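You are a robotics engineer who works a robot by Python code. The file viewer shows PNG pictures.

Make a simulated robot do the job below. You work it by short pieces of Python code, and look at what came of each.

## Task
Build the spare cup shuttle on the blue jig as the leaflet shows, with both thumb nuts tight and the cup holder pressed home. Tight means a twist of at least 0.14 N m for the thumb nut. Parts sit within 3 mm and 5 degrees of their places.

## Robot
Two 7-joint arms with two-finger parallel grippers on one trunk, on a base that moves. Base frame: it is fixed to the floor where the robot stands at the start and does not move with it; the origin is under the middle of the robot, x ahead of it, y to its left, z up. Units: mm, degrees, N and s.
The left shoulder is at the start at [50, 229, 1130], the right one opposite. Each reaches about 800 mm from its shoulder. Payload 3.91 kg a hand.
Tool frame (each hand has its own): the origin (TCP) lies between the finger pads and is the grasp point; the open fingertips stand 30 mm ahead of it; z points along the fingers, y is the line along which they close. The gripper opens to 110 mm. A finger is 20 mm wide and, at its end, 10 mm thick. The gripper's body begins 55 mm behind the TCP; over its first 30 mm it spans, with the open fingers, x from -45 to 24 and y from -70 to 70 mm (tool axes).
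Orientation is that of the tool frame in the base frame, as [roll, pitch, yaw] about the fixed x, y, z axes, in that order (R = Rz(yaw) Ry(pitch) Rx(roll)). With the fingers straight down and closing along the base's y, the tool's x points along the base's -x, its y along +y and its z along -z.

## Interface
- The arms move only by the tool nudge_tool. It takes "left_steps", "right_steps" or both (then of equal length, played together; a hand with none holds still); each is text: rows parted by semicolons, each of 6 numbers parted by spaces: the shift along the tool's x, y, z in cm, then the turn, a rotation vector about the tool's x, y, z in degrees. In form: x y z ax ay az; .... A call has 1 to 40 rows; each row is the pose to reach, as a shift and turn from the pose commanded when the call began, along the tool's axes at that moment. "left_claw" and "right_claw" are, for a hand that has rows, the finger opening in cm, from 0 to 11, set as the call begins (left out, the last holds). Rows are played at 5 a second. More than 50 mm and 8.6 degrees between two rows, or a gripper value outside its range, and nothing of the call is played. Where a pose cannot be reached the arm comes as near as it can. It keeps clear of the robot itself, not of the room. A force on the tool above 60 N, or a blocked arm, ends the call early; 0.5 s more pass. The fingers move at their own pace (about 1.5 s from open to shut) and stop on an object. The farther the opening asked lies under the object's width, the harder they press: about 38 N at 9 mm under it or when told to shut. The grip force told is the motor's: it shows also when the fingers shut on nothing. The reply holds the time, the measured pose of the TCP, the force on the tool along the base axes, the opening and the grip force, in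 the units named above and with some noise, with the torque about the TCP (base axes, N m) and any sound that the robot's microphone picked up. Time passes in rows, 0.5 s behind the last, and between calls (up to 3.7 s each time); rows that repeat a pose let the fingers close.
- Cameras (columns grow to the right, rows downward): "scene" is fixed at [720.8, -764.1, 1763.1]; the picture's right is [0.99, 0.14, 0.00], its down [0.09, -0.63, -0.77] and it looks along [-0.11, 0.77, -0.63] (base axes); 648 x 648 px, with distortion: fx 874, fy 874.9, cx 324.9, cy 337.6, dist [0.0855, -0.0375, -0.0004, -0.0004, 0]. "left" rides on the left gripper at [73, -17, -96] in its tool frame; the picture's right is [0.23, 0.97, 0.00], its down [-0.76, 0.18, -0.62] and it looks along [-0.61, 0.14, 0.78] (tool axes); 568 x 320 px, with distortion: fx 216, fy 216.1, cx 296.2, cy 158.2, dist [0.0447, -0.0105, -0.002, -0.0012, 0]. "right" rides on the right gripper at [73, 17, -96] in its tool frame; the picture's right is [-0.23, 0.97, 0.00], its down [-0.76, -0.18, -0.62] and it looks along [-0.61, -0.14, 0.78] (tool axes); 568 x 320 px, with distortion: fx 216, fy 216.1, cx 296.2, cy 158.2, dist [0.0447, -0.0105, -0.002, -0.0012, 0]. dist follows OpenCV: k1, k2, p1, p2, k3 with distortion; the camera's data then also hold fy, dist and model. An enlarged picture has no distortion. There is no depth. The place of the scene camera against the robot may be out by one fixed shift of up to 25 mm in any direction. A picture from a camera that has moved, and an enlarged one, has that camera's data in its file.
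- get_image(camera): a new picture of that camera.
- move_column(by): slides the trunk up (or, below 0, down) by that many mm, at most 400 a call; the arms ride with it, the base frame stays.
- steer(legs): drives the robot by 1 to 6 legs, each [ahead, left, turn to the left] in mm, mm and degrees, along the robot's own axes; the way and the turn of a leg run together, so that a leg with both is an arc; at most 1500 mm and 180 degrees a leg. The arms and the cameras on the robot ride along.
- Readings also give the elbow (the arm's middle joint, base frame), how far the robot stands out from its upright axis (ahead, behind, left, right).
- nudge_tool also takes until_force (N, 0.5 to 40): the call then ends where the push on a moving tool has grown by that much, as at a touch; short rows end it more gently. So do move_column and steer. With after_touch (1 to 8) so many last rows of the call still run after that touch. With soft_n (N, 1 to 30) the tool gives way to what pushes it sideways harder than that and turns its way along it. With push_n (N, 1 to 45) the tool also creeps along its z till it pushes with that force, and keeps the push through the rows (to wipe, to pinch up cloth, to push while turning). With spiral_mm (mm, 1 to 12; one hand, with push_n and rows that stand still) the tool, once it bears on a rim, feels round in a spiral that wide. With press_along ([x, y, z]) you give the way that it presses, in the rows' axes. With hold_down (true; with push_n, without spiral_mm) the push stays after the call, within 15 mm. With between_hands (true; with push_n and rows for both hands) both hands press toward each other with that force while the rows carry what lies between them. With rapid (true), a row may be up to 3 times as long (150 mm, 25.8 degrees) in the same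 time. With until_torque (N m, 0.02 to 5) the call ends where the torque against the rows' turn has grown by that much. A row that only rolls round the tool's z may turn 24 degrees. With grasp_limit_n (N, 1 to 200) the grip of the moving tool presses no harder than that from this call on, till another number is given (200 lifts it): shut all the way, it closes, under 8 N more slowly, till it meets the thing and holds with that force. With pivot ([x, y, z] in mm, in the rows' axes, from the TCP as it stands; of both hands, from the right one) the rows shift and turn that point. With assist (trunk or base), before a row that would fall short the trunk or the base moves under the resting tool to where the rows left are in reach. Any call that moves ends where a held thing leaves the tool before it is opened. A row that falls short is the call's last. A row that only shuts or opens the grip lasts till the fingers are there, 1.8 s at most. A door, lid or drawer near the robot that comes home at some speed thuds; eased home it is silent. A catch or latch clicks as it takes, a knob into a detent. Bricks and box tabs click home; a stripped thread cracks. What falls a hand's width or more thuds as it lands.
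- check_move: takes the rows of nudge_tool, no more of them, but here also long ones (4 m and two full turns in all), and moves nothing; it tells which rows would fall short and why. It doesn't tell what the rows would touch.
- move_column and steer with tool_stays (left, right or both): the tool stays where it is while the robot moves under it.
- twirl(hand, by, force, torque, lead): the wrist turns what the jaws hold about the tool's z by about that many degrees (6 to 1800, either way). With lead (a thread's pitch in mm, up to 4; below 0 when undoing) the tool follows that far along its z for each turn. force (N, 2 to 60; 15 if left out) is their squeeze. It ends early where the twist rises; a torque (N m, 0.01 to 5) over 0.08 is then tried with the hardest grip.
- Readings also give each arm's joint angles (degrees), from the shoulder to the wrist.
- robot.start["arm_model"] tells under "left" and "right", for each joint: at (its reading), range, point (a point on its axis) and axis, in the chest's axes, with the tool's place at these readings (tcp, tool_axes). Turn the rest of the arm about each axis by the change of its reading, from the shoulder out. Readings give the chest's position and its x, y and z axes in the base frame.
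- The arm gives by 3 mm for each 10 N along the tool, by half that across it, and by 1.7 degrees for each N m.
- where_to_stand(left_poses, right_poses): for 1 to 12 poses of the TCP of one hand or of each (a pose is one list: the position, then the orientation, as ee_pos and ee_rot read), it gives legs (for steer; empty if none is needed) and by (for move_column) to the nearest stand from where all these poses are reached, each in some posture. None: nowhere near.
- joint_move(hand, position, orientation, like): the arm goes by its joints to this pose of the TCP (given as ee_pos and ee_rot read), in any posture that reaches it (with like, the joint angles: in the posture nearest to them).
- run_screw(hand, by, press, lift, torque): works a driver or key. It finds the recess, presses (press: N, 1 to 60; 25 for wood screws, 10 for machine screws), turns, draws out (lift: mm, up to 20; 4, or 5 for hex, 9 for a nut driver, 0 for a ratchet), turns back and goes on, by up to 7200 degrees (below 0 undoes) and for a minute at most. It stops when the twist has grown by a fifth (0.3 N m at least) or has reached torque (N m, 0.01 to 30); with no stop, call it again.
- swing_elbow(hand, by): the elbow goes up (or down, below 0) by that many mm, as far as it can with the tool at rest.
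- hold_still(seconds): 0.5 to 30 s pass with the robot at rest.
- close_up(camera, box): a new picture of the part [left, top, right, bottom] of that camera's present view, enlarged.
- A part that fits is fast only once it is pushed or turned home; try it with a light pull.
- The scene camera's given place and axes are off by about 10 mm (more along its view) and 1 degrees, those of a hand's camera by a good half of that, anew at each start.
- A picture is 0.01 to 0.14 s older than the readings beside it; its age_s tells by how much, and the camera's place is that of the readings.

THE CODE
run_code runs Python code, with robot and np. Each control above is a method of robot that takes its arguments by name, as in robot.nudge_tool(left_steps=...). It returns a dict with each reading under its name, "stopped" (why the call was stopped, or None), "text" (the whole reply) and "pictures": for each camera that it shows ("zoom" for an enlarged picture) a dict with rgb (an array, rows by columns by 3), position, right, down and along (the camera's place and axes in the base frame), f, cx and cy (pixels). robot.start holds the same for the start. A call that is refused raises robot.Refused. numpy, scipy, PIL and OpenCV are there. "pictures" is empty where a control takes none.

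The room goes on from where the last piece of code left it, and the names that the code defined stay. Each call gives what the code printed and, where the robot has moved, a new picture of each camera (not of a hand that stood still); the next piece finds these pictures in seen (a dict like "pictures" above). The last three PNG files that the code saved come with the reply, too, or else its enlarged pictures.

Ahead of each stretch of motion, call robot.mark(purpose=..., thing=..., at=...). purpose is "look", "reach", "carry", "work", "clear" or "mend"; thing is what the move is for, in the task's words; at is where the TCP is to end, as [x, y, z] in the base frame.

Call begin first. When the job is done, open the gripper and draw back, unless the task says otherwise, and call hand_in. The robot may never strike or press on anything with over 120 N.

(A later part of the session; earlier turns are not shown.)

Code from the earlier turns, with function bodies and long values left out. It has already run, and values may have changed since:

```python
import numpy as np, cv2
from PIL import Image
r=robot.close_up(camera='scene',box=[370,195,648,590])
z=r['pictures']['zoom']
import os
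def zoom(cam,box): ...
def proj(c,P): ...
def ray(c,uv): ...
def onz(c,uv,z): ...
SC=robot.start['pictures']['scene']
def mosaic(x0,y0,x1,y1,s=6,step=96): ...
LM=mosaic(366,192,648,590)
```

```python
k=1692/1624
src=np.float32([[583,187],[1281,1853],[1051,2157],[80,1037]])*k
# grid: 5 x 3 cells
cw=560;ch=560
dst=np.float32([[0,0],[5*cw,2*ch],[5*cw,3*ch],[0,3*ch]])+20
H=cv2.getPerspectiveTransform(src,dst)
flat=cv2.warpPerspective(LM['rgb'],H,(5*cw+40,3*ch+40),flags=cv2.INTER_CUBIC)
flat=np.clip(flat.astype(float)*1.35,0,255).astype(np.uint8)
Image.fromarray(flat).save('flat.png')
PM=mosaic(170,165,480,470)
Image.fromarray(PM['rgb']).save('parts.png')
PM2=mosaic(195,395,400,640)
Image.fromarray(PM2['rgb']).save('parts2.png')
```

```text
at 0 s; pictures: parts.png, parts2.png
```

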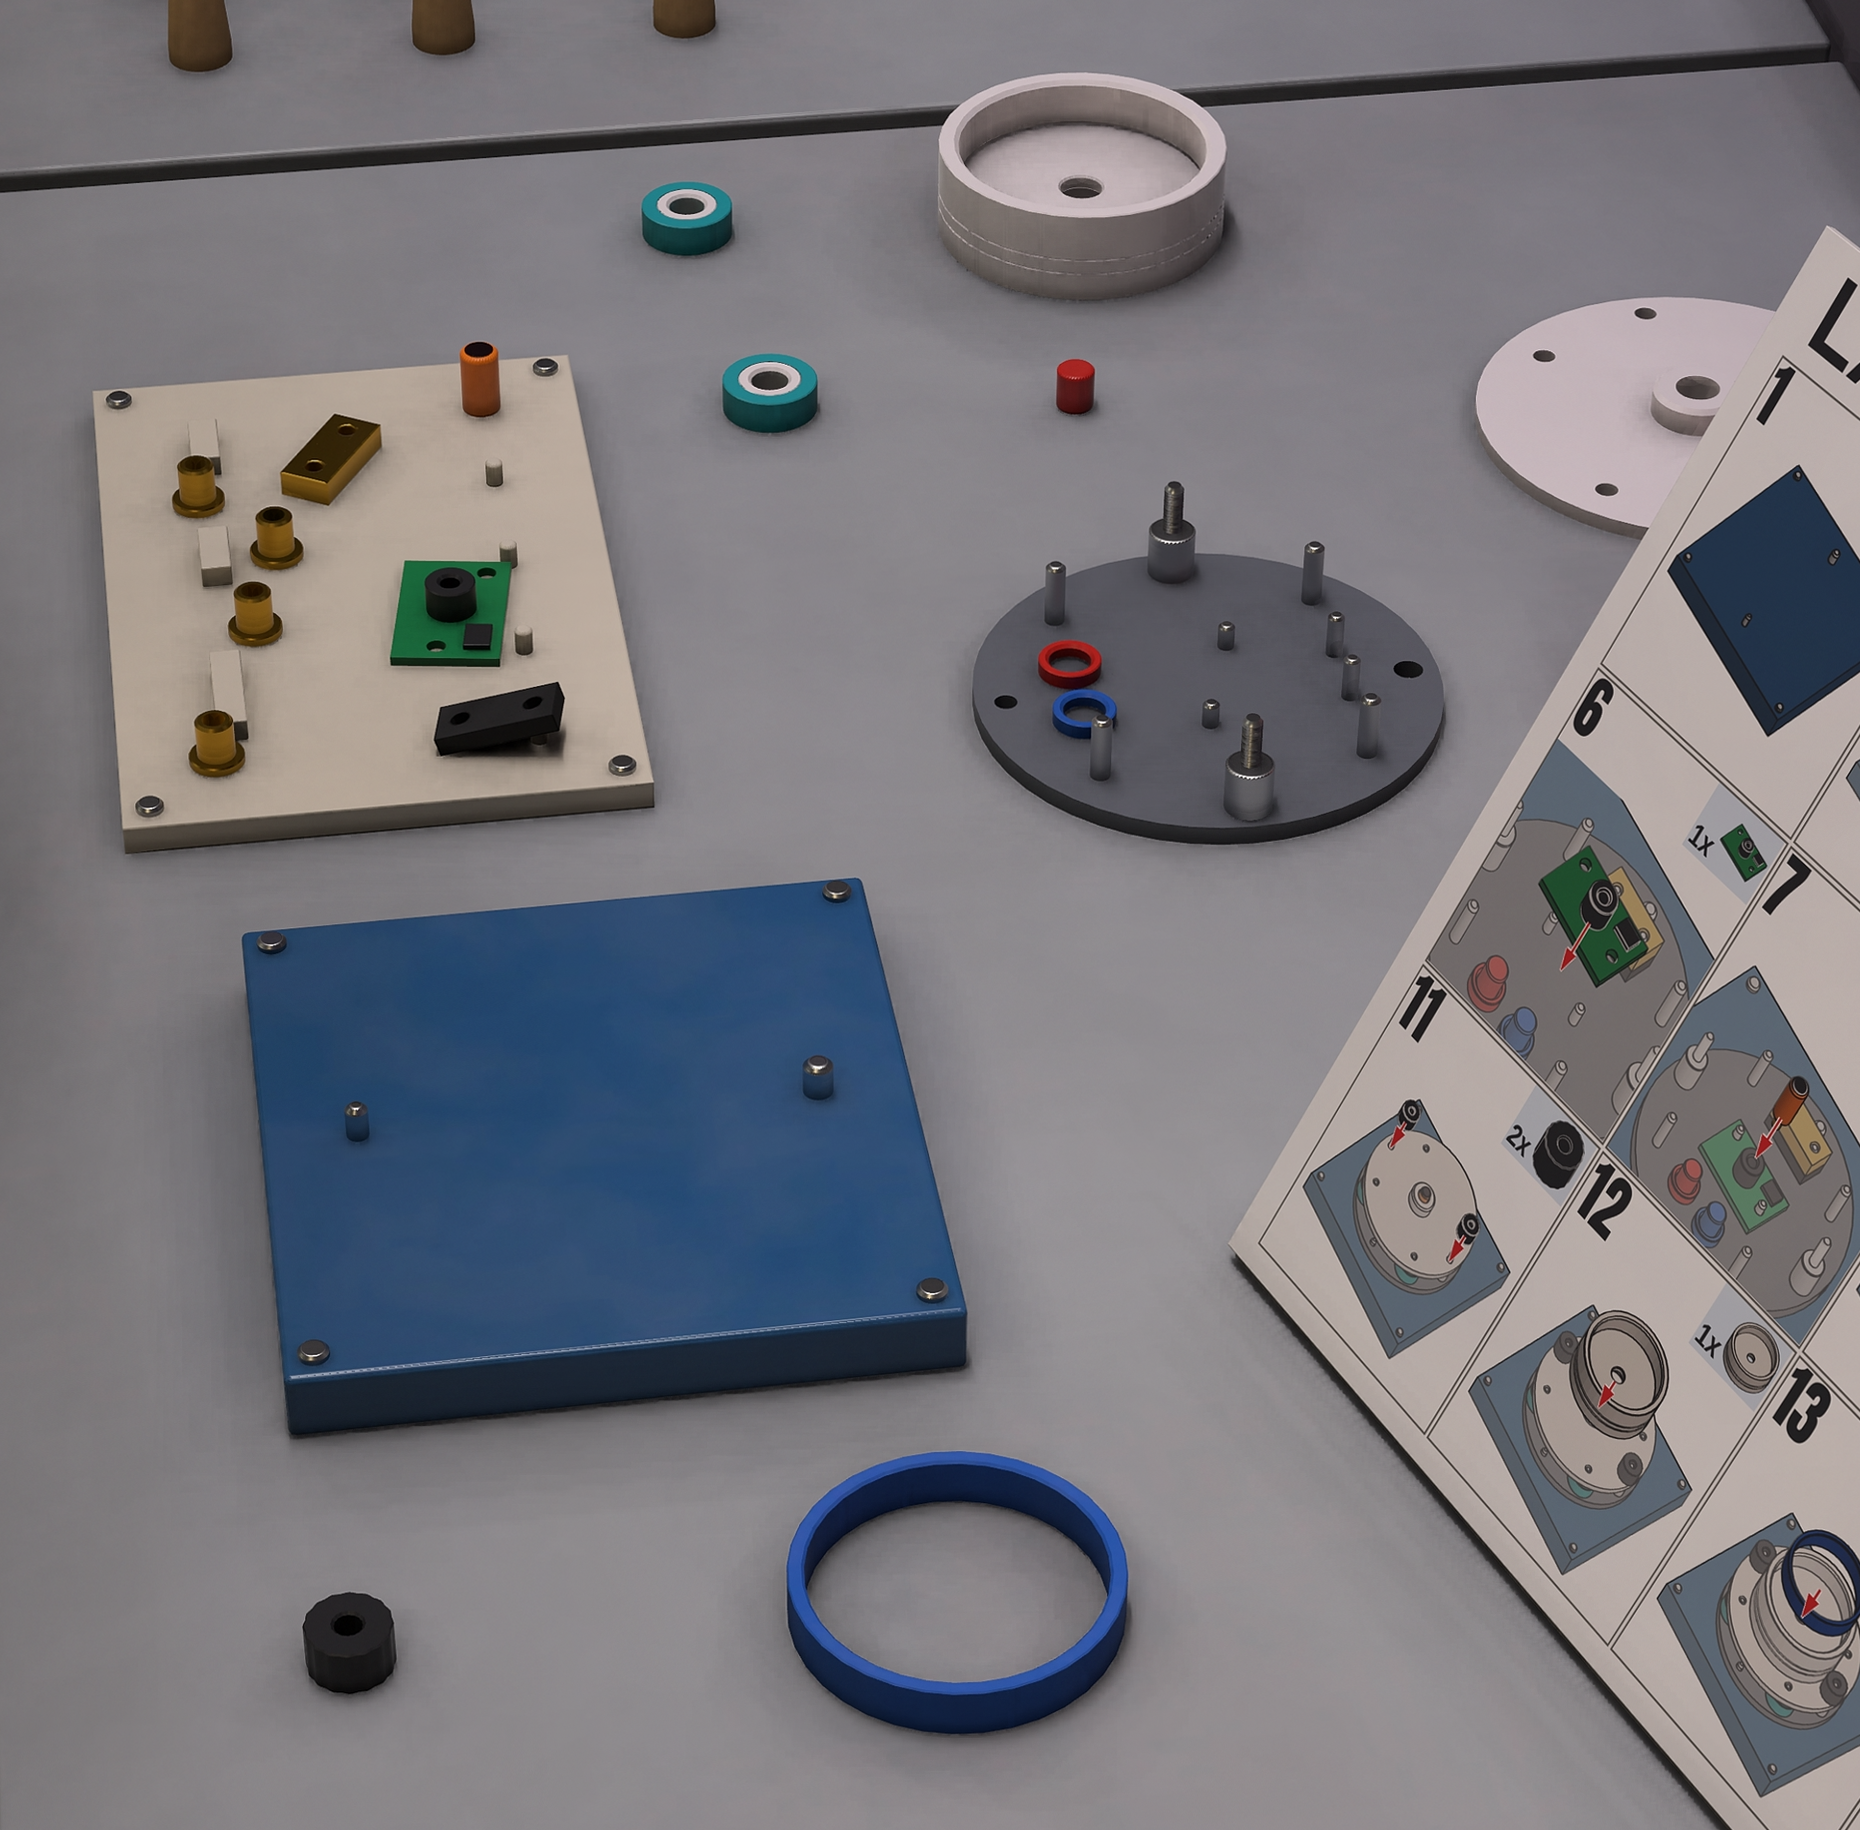

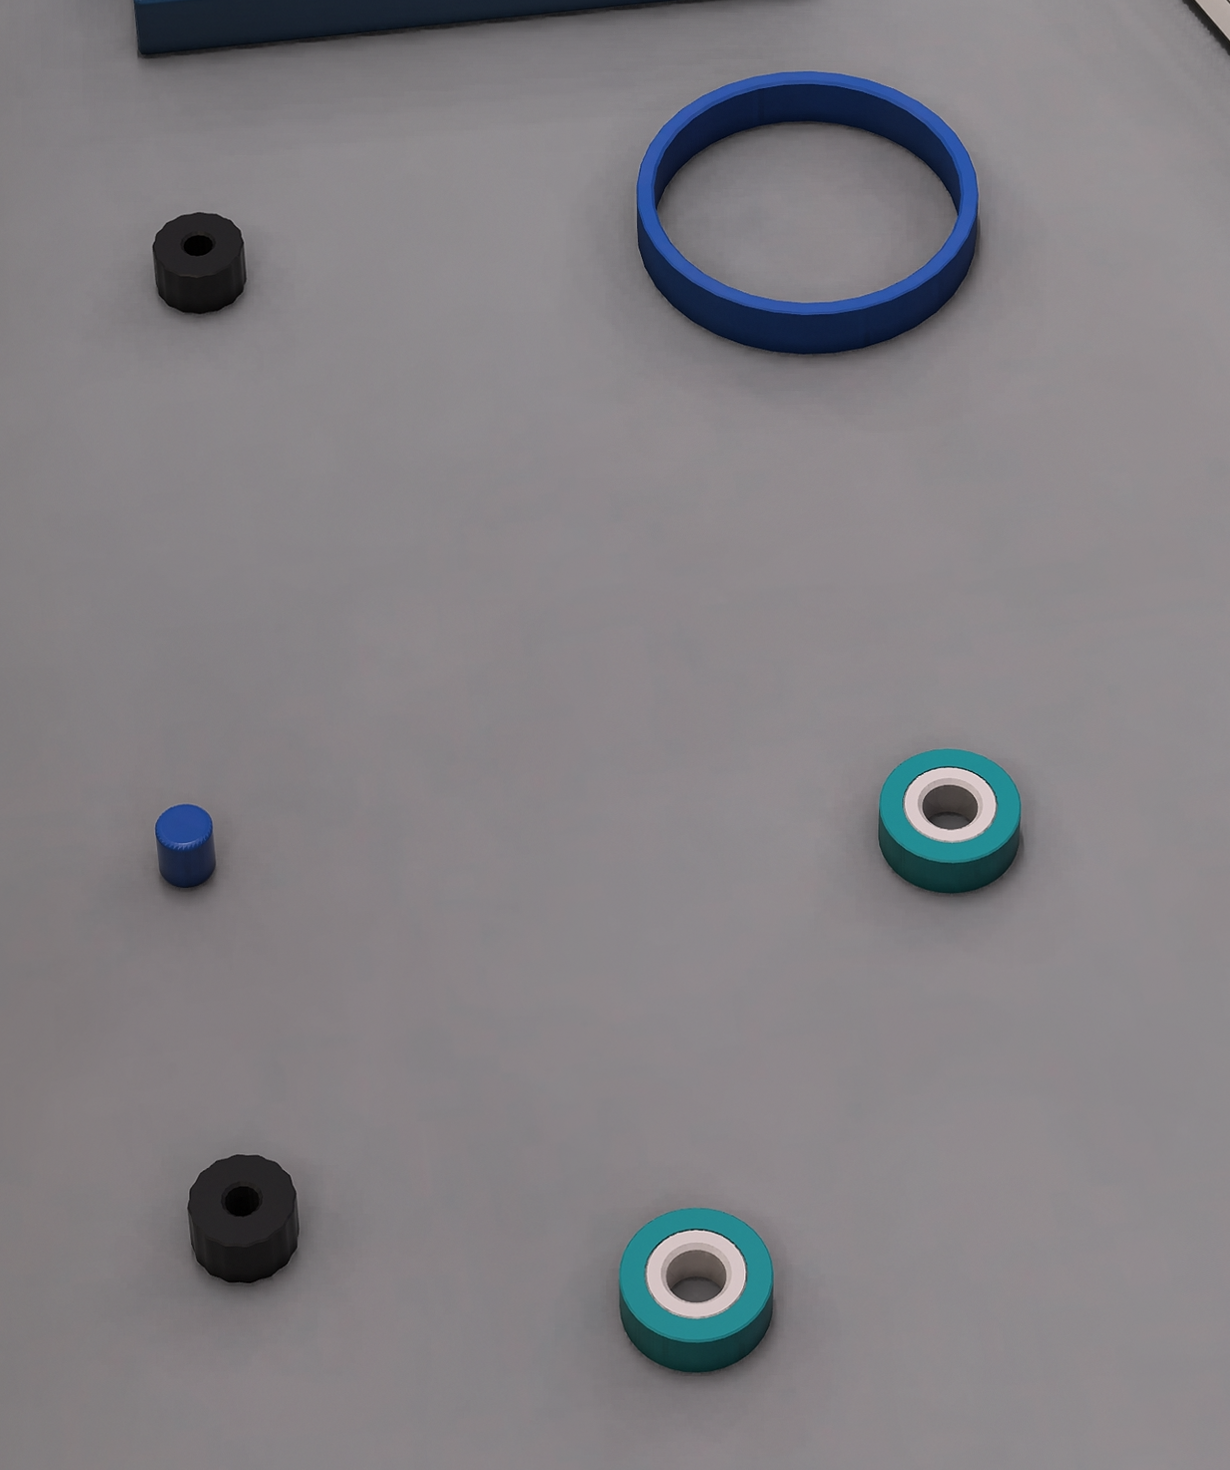

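View /workdir/runs/start0/flat.png

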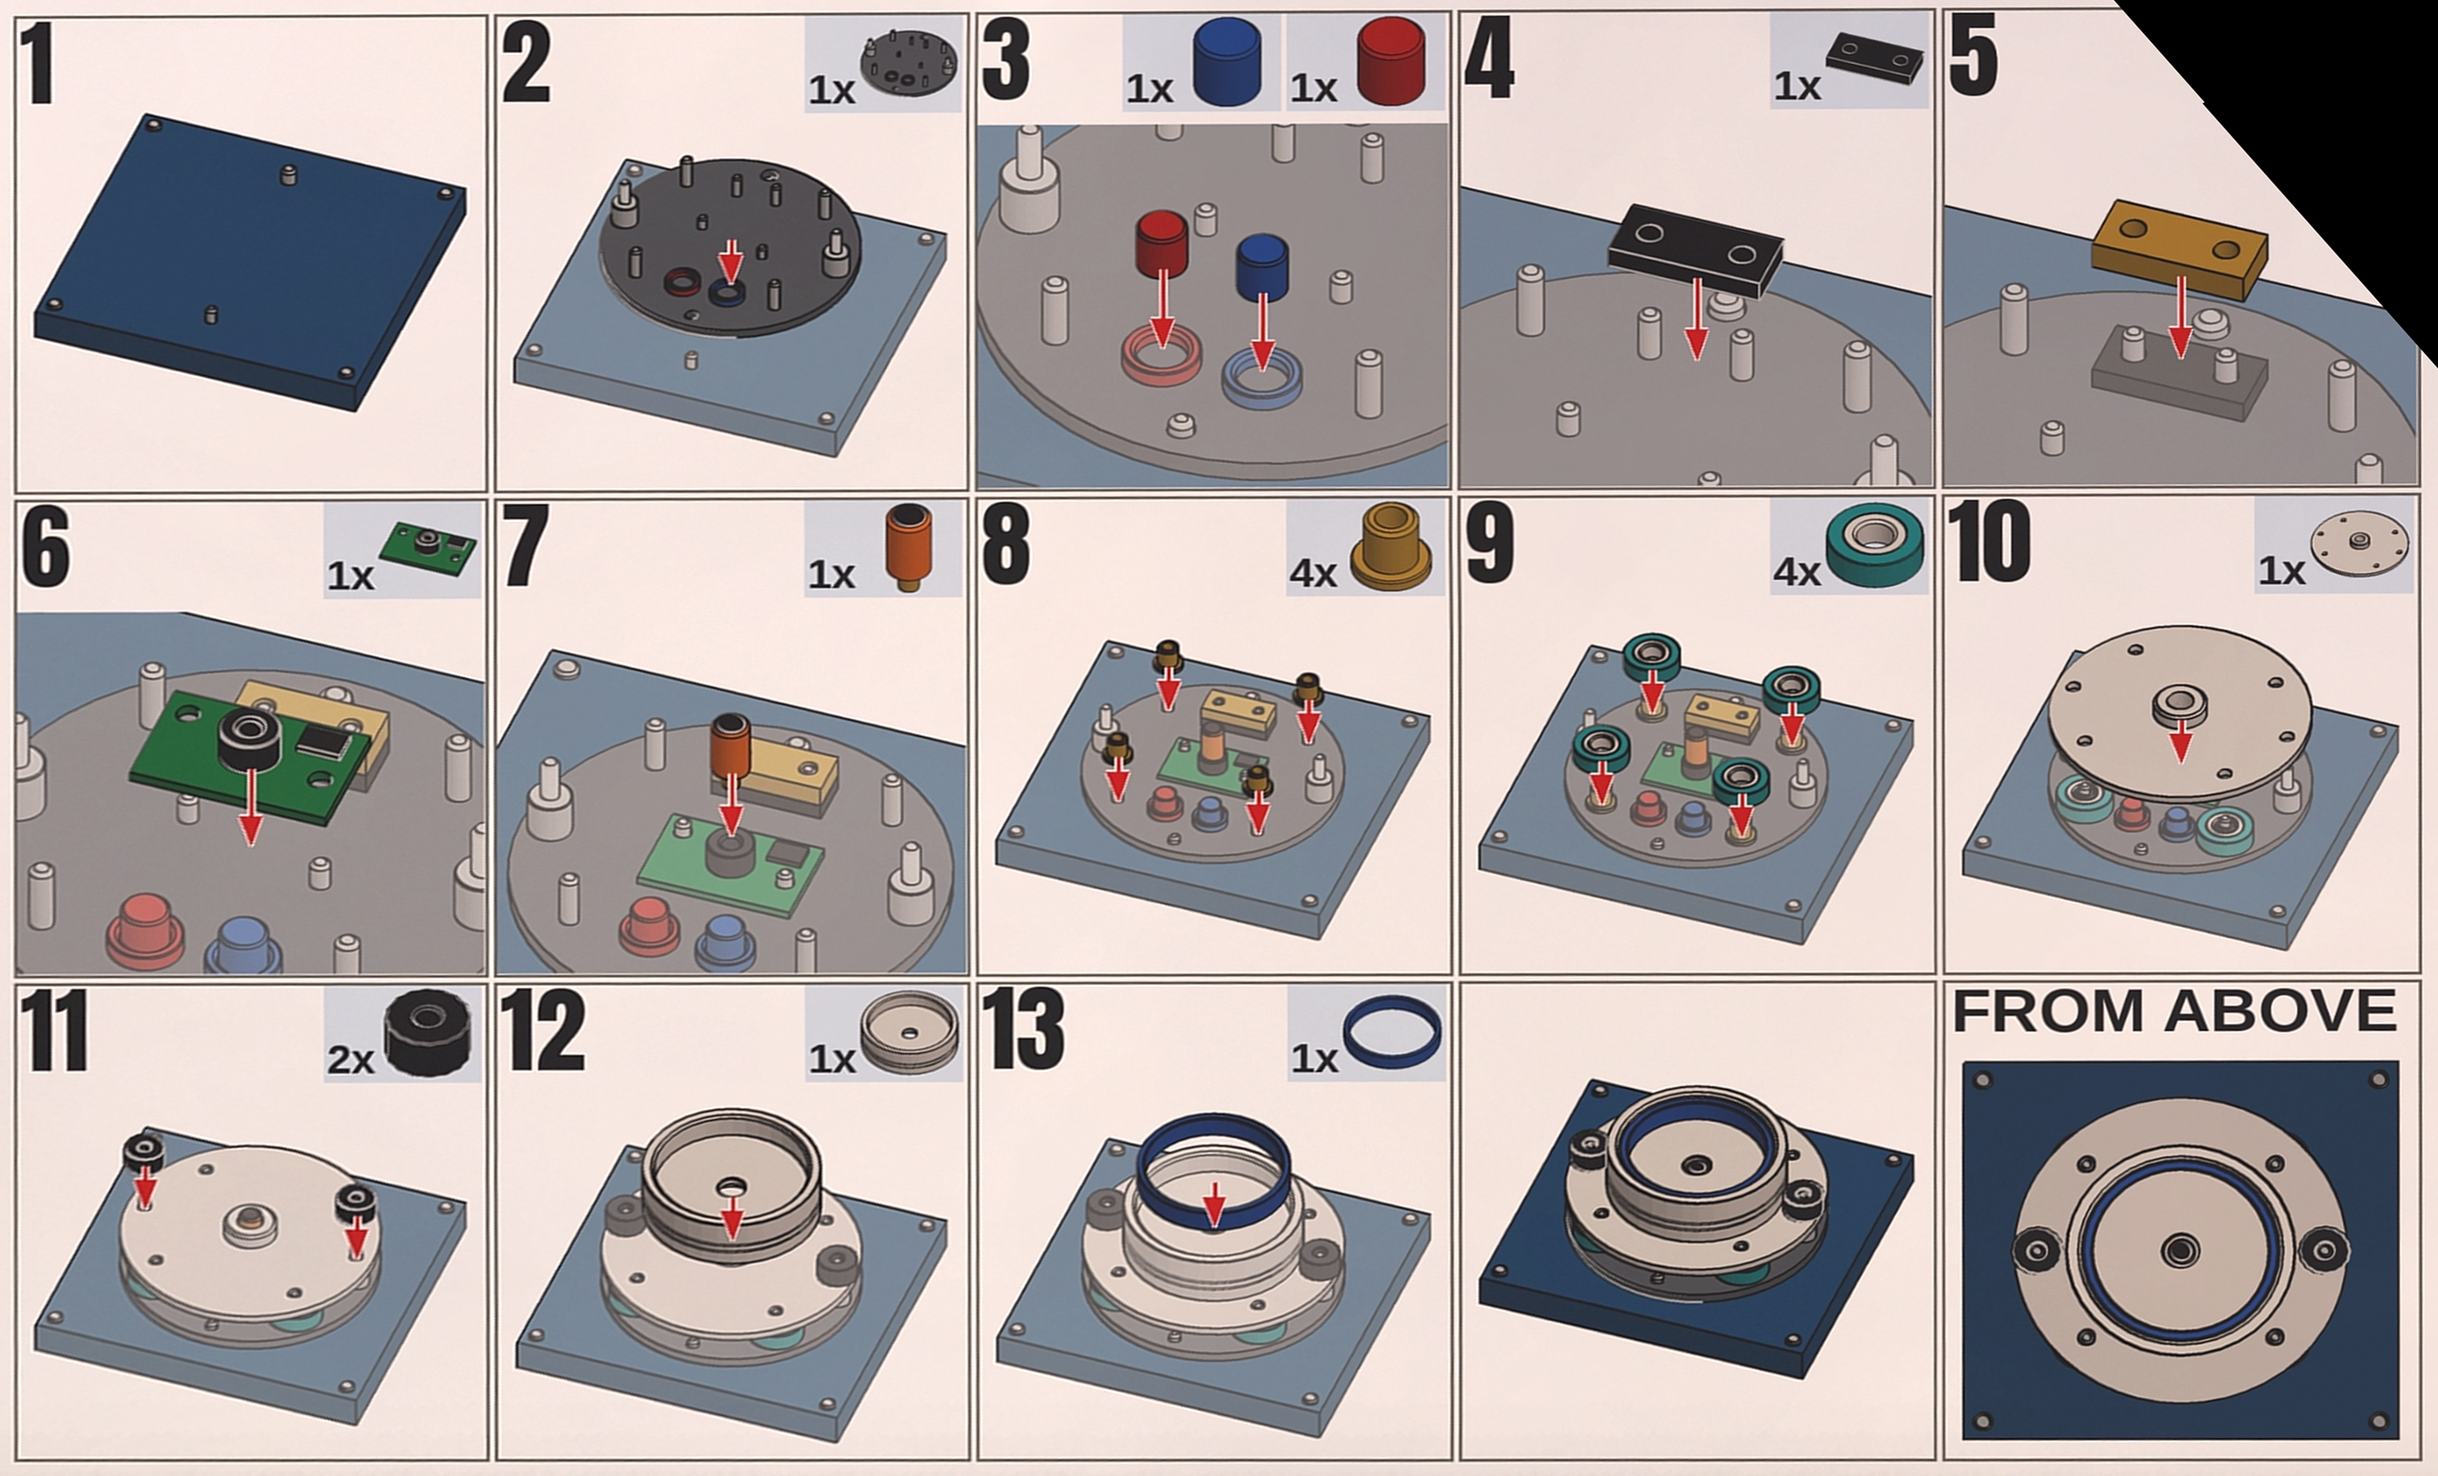

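View /workdir/runs/start0/parts.png

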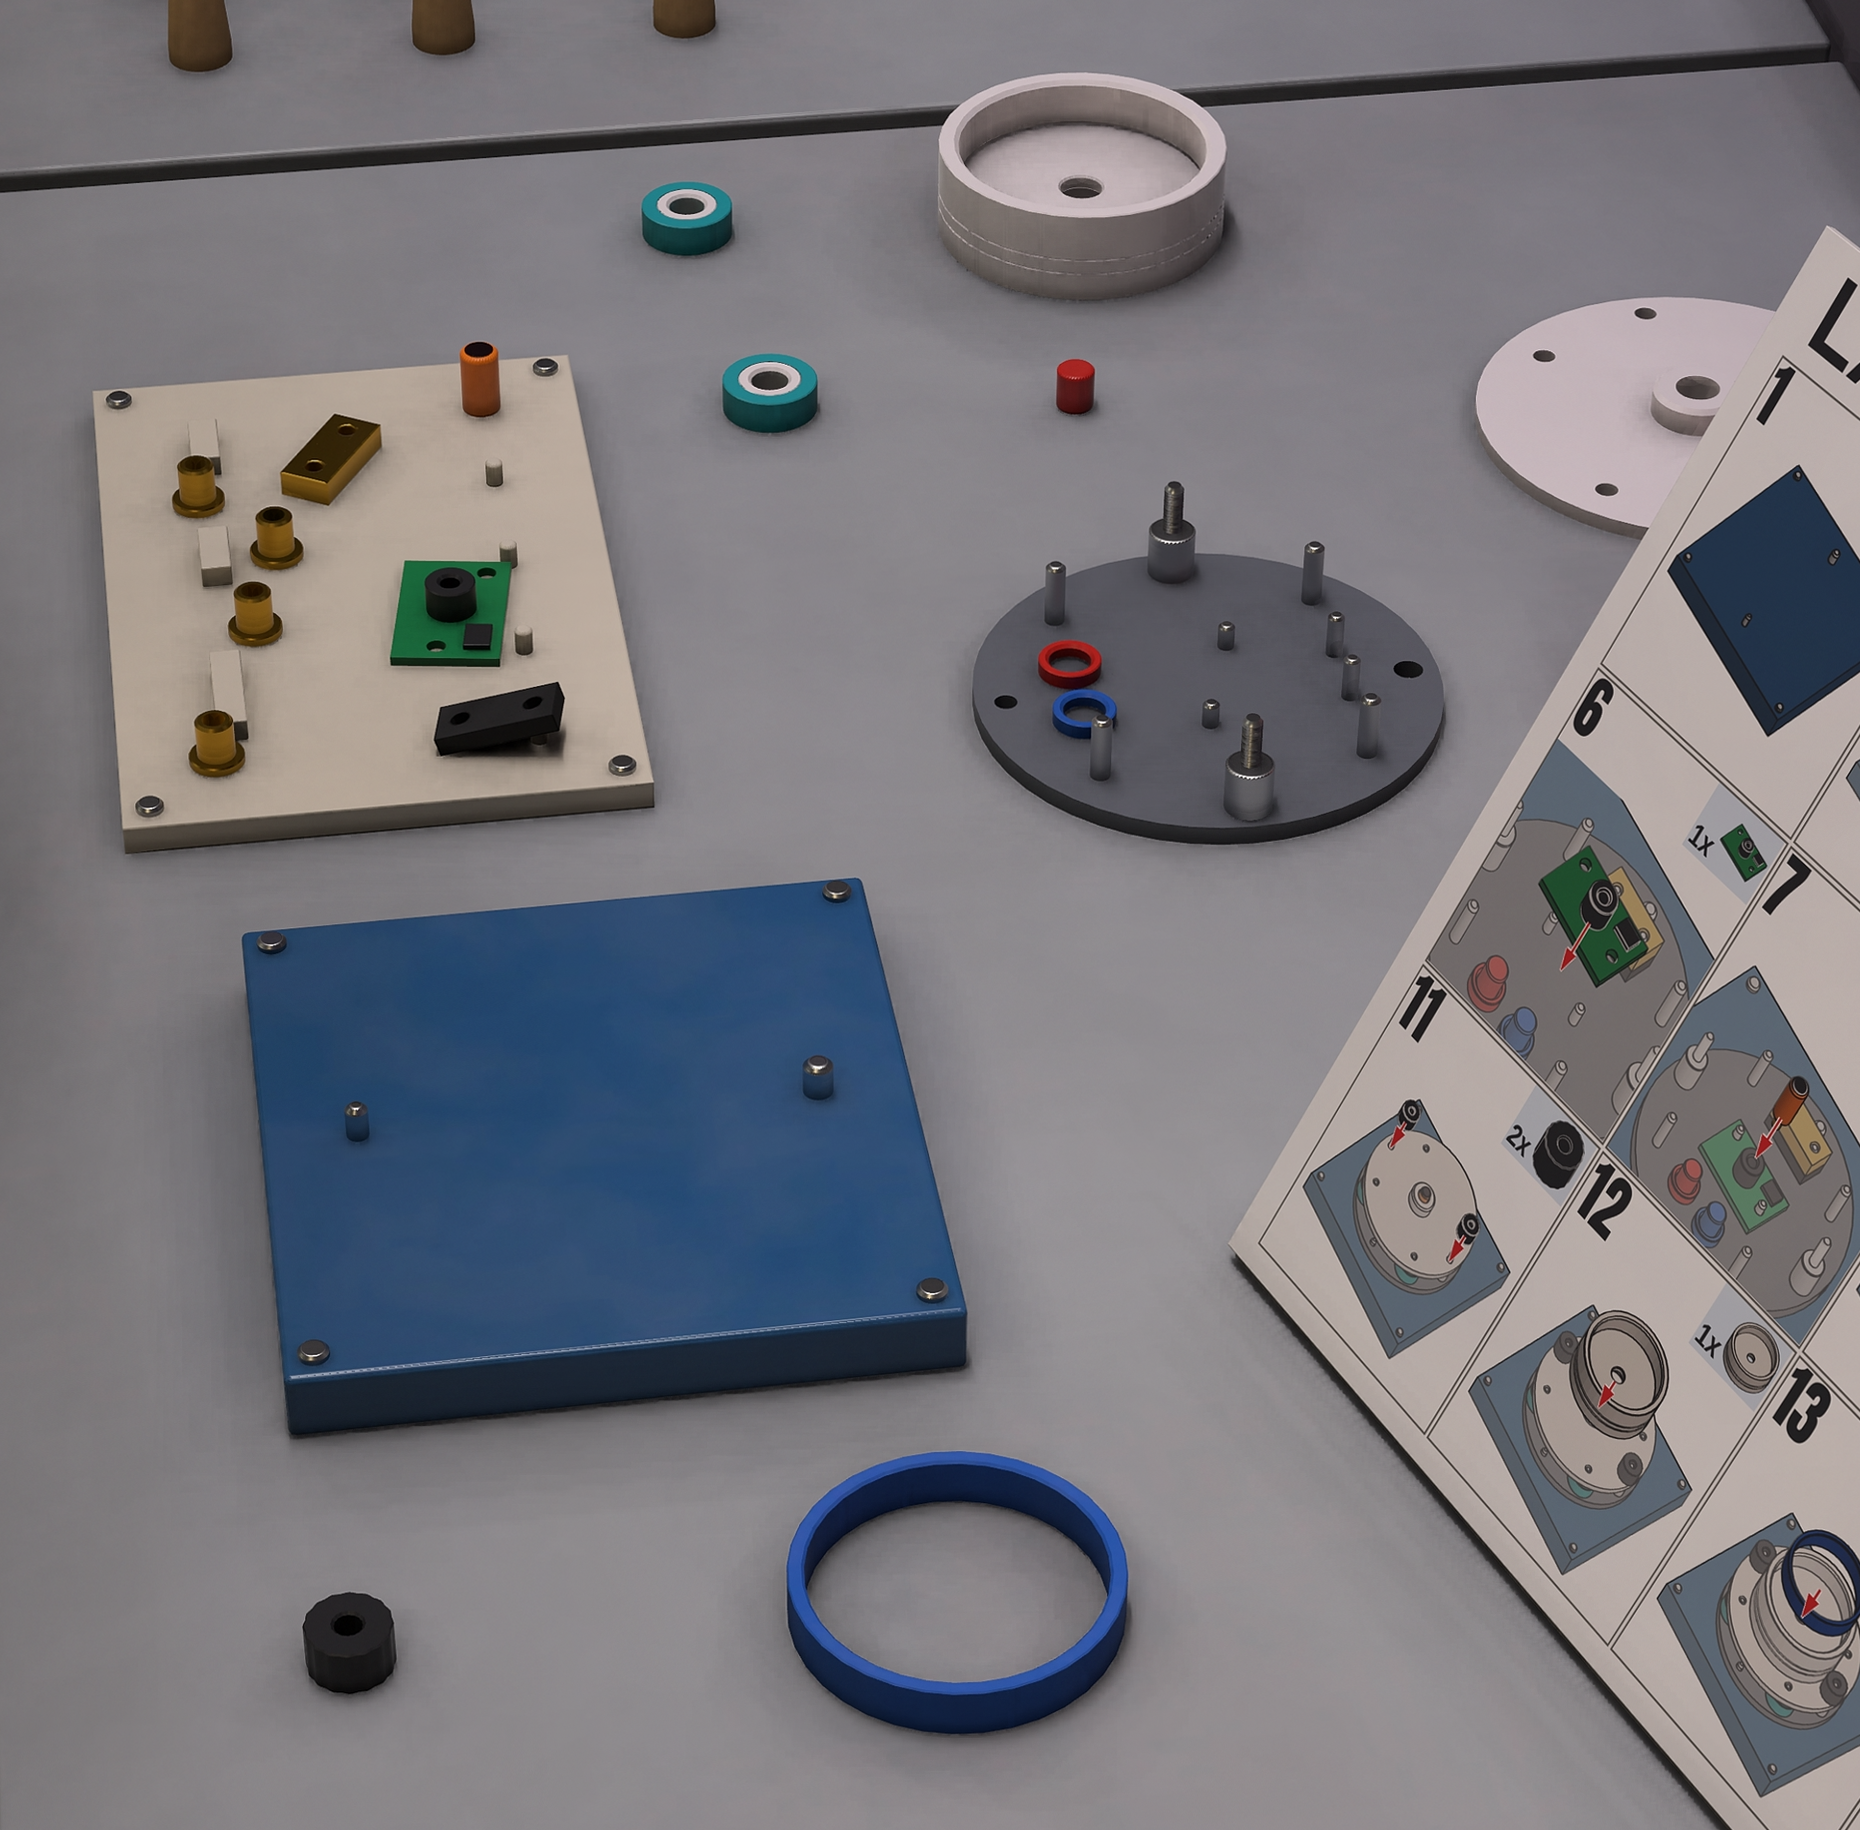

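View /workdir/runs/start0/parts2.png

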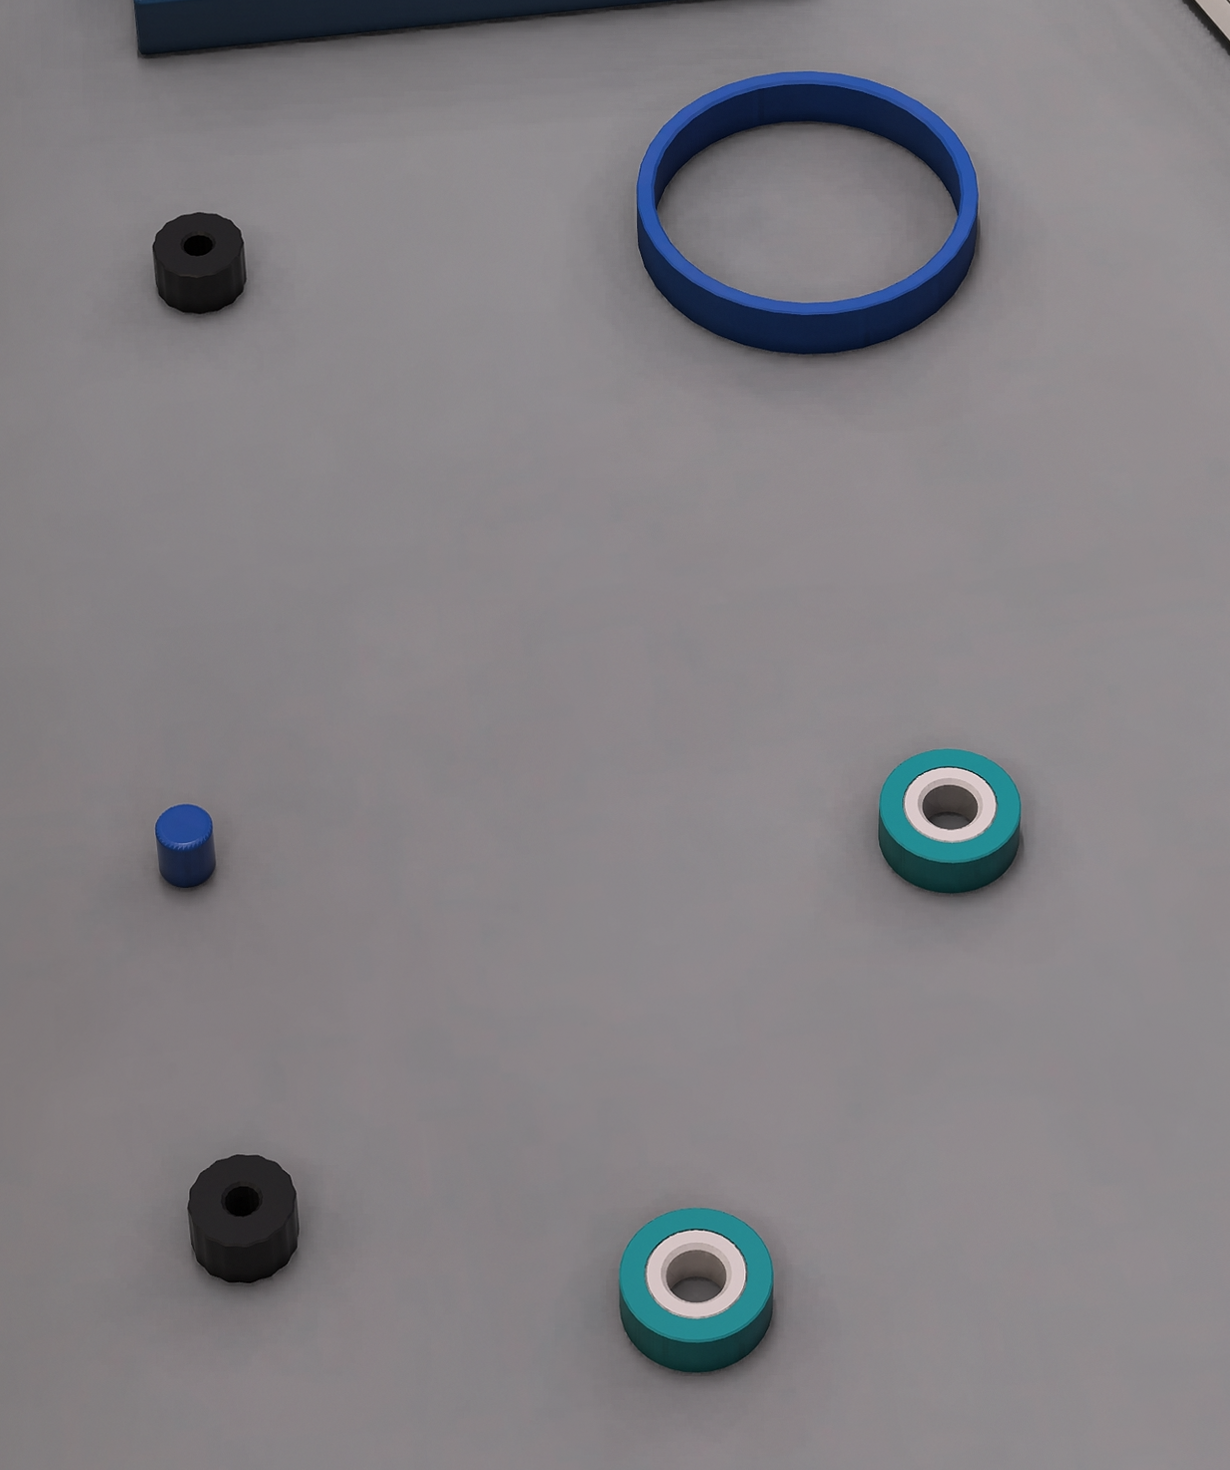

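```python
for i in range(3):
    r=robot.get_image(camera='left'); p=r['pictures']['left']; print(list(r.keys()), p['position'],p['along'],p['right'],p['age_s'])
print(r['text'])
def hmosaic(cam,x0,y0,x1,y1,s=6):
    # undistorted mosaic of a hand camera; box in raw px
    zs=[]
    bw=568/6; bh=320/6
    z=zoom(cam,[x0,y0,x1,y1])
    return z
z=zoom('left',[300,35,450,135]); print({a:(b if a!='rgb' else b.shape) for a,b in z.items()})
z=zoom('left',[300,35,354,89]); print({a:(b if a!='rgb' else b.shape) for a,b in z.items()})
z=zoom('left',[300,35,394,88]); print({a:(b if a!='rgb' else b.shape) for a,b in z.items()})
```

```text
['stopped', 'text', 'taken', 'pictures'] [ 230.5  321.6 1312.3] [ 0.6075  0.1415 -0.7816] [-2.274e-01  9.738e-01 -4.000e-04] 0.048
['stopped', 'text', 'taken', 'pictures'] [ 230.5  321.6 1312.3] [ 0.6075  0.1415 -0.7816] [-2.274e-01  9.738e-01 -4.000e-04] 0.048
['stopped', 'text', 'taken', 'pictures'] [ 230.5  321.6 1312.3] [ 0.6075  0.1415 -0.7816] [-2.274e-01  9.738e-01 -4.000e-04] 0.048
taken
{'position': array([ 230.5,  321.6, 1312.3]), 'right': array([-2.274e-01,  9.738e-01, -4.000e-04]), 'down': array([0.7611, 0.1779, 0.6237]), 'along': array([ 0.6075,  0.1415, -0.7816]), 'f': 699.1, 'cx': 33.2, 'cy': 391.9, 'age_s': 0.048, 'rgb': (319, 568, 3)}
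{'position': array([ 230.5,  321.6, 1312.3]), 'right': array([-2.274e-01,  9.738e-01, -4.000e-04]), 'down': array([0.7611, 0.1779, 0.6237]), 'along': array([ 0.6075,  0.1415, -0.7816]), 'f': 1311.0, 'cx': 98.2, 'cy': 735.1, 'age_s': 0.048, 'rgb': (319, 568, 3)}
{'position': array([ 230.5,  321.6, 1312.3]), 'right': array([-2.274e-01,  9.738e-01, -4.000e-04]), 'down': array([0.7611, 0.1779, 0.6237]), 'along': array([ 0.6075,  0.1415, -0.7816]), 'f': 1322.6, 'cx': -23.6, 'cy': 741.9, 'age_s': 0.048, 'rgb': (319, 568, 3)}
at 0 s; pictures: 046_zoom.png, 047_zoom.png, 048_zoom.png
```

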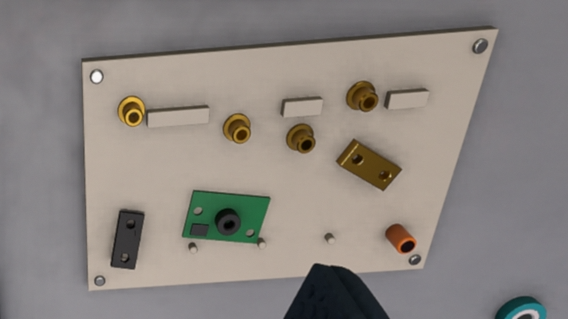

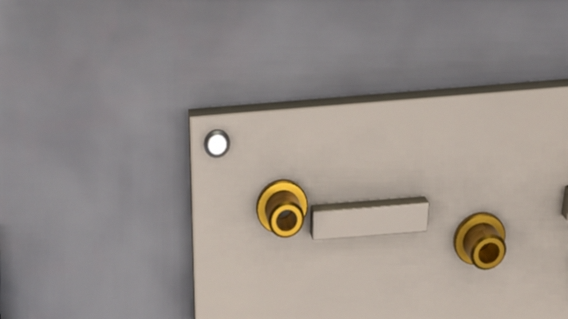

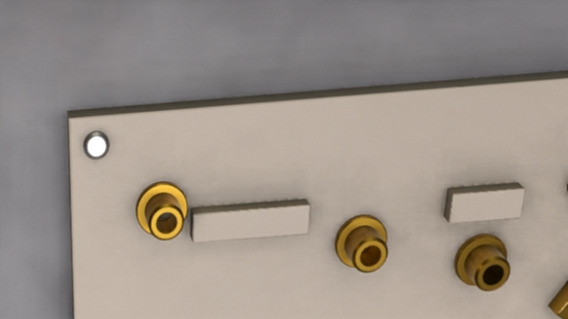

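```python
INTR={'scene':dict(f=874.0,fy=874.9,cx=324.9,cy=337.6,W=648,H=648,dist=np.array([0.0855,-0.0375,-0.0004,-0.0004,0])),
      'left':dict(f=216.0,fy=216.1,cx=296.2,cy=158.2,W=568,H=320,dist=np.array([0.0447,-0.0105,-0.002,-0.0012,0]))}
INTR['right']=INTR['left']
def mos(cam,box,s=6):
    I=INTR[cam];x0,y0,x1,y1=box
    W=int((x1-x0)*s);H=int((y1-y0)*s)
    bw=I['W']/6;bh=I['H']/6
    out=np.zeros((H,W,3),np.float32);wt=np.zeros((H,W),np.float32)
    # distorted box
    xs=np.array([x0,x1,x0,x1,(x0+x1)/2,(x0+x1)/2,x0,x1]);ys=np.array([y0,y0,y1,y1,y0,y1,(y0+y1)/2,(y0+y1)/2])
    c0=dict(position=np.zeros(3),right=np.array([1.,0,0]),down=np.array([0,1.,0]),along=np.array([0,0,1.]),**{k:I[k] for k in ('f','fy','cx','cy','dist')})
    uv=proj(c0,np.stack([(xs-I['cx'])/I['f'],(ys-I['cy'])/I['f'],np.ones(8)],1))
    u0,v0=uv.min(0)-2;u1,v1=uv.max(0)+2
    u0=max(u0,0);v0=max(v0,0);u1=min(u1,I['W']);v1=min(v1,I['H'])
    nx=max(1,int(np.ceil((u1-u0-bw)/(bw*0.84)))+1);ny=max(1,int(np.ceil((v1-v0-bh)/(bh*0.78)))+1)
    A=np.linspace(u0,u1-bw,nx) if nx>1 else [(u0+u1-bw)/2]
    B=np.linspace(v0,v1-bh,ny) if ny>1 else [(v0+v1-bh)/2]
    for b in B:
        for a in A:
            a=float(np.clip(a,0,I['W']-bw));b=float(np.clip(b,0,I['H']-bh))
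            z=zoom(cam,[a,b,a+bw,b+bh])
            k=I['f']*s/z['f']
            M=np.array([[k,0,(I['cx']-x0)*s-k*z['cx']],[0,k,(I['cy']-y0)*s-k*z['cy']]])
            im=cv2.warpAffine(z['rgb'].astype(np.float32),M,(W,H),flags=cv2.INTER_CUBIC)
            m=np.zeros(z['rgb'].shape[:2],np.uint8);m[2:-2,2:-2]=1
            m=cv2.distanceTransform(m,cv2.DIST_L2,3)**2
            m=cv2.warpAffine(m,M,(W,H))
            out+=im*m[...,None];wt+=m
    out=np.clip(out/np.maximum(wt,1e-6)[...,None],0,255).astype(np.uint8)
    return dict(name=cam,position=z['position'],right=z['right'],down=z['down'],along=z['along'],f=I['f']*s,cx=(I['cx']-x0)*s,cy=(I['cy']-y0)*s,rgb=out)
def save(im,name,gain=1.0):
    im=im['rgb'] if isinstance(im,dict) else im
    if gain!=1: im=(255*(im/255.)**(1/gain)).astype(np.uint8)
    Image.fromarray(im).save(name)
L0=mos('left',[190,30,470,200])
R0=mos('right',[215,0,568,200])
save(L0,'L0.png');save(R0,'R0.png')
```

```text
at 0 s; pictures: L0.png
```

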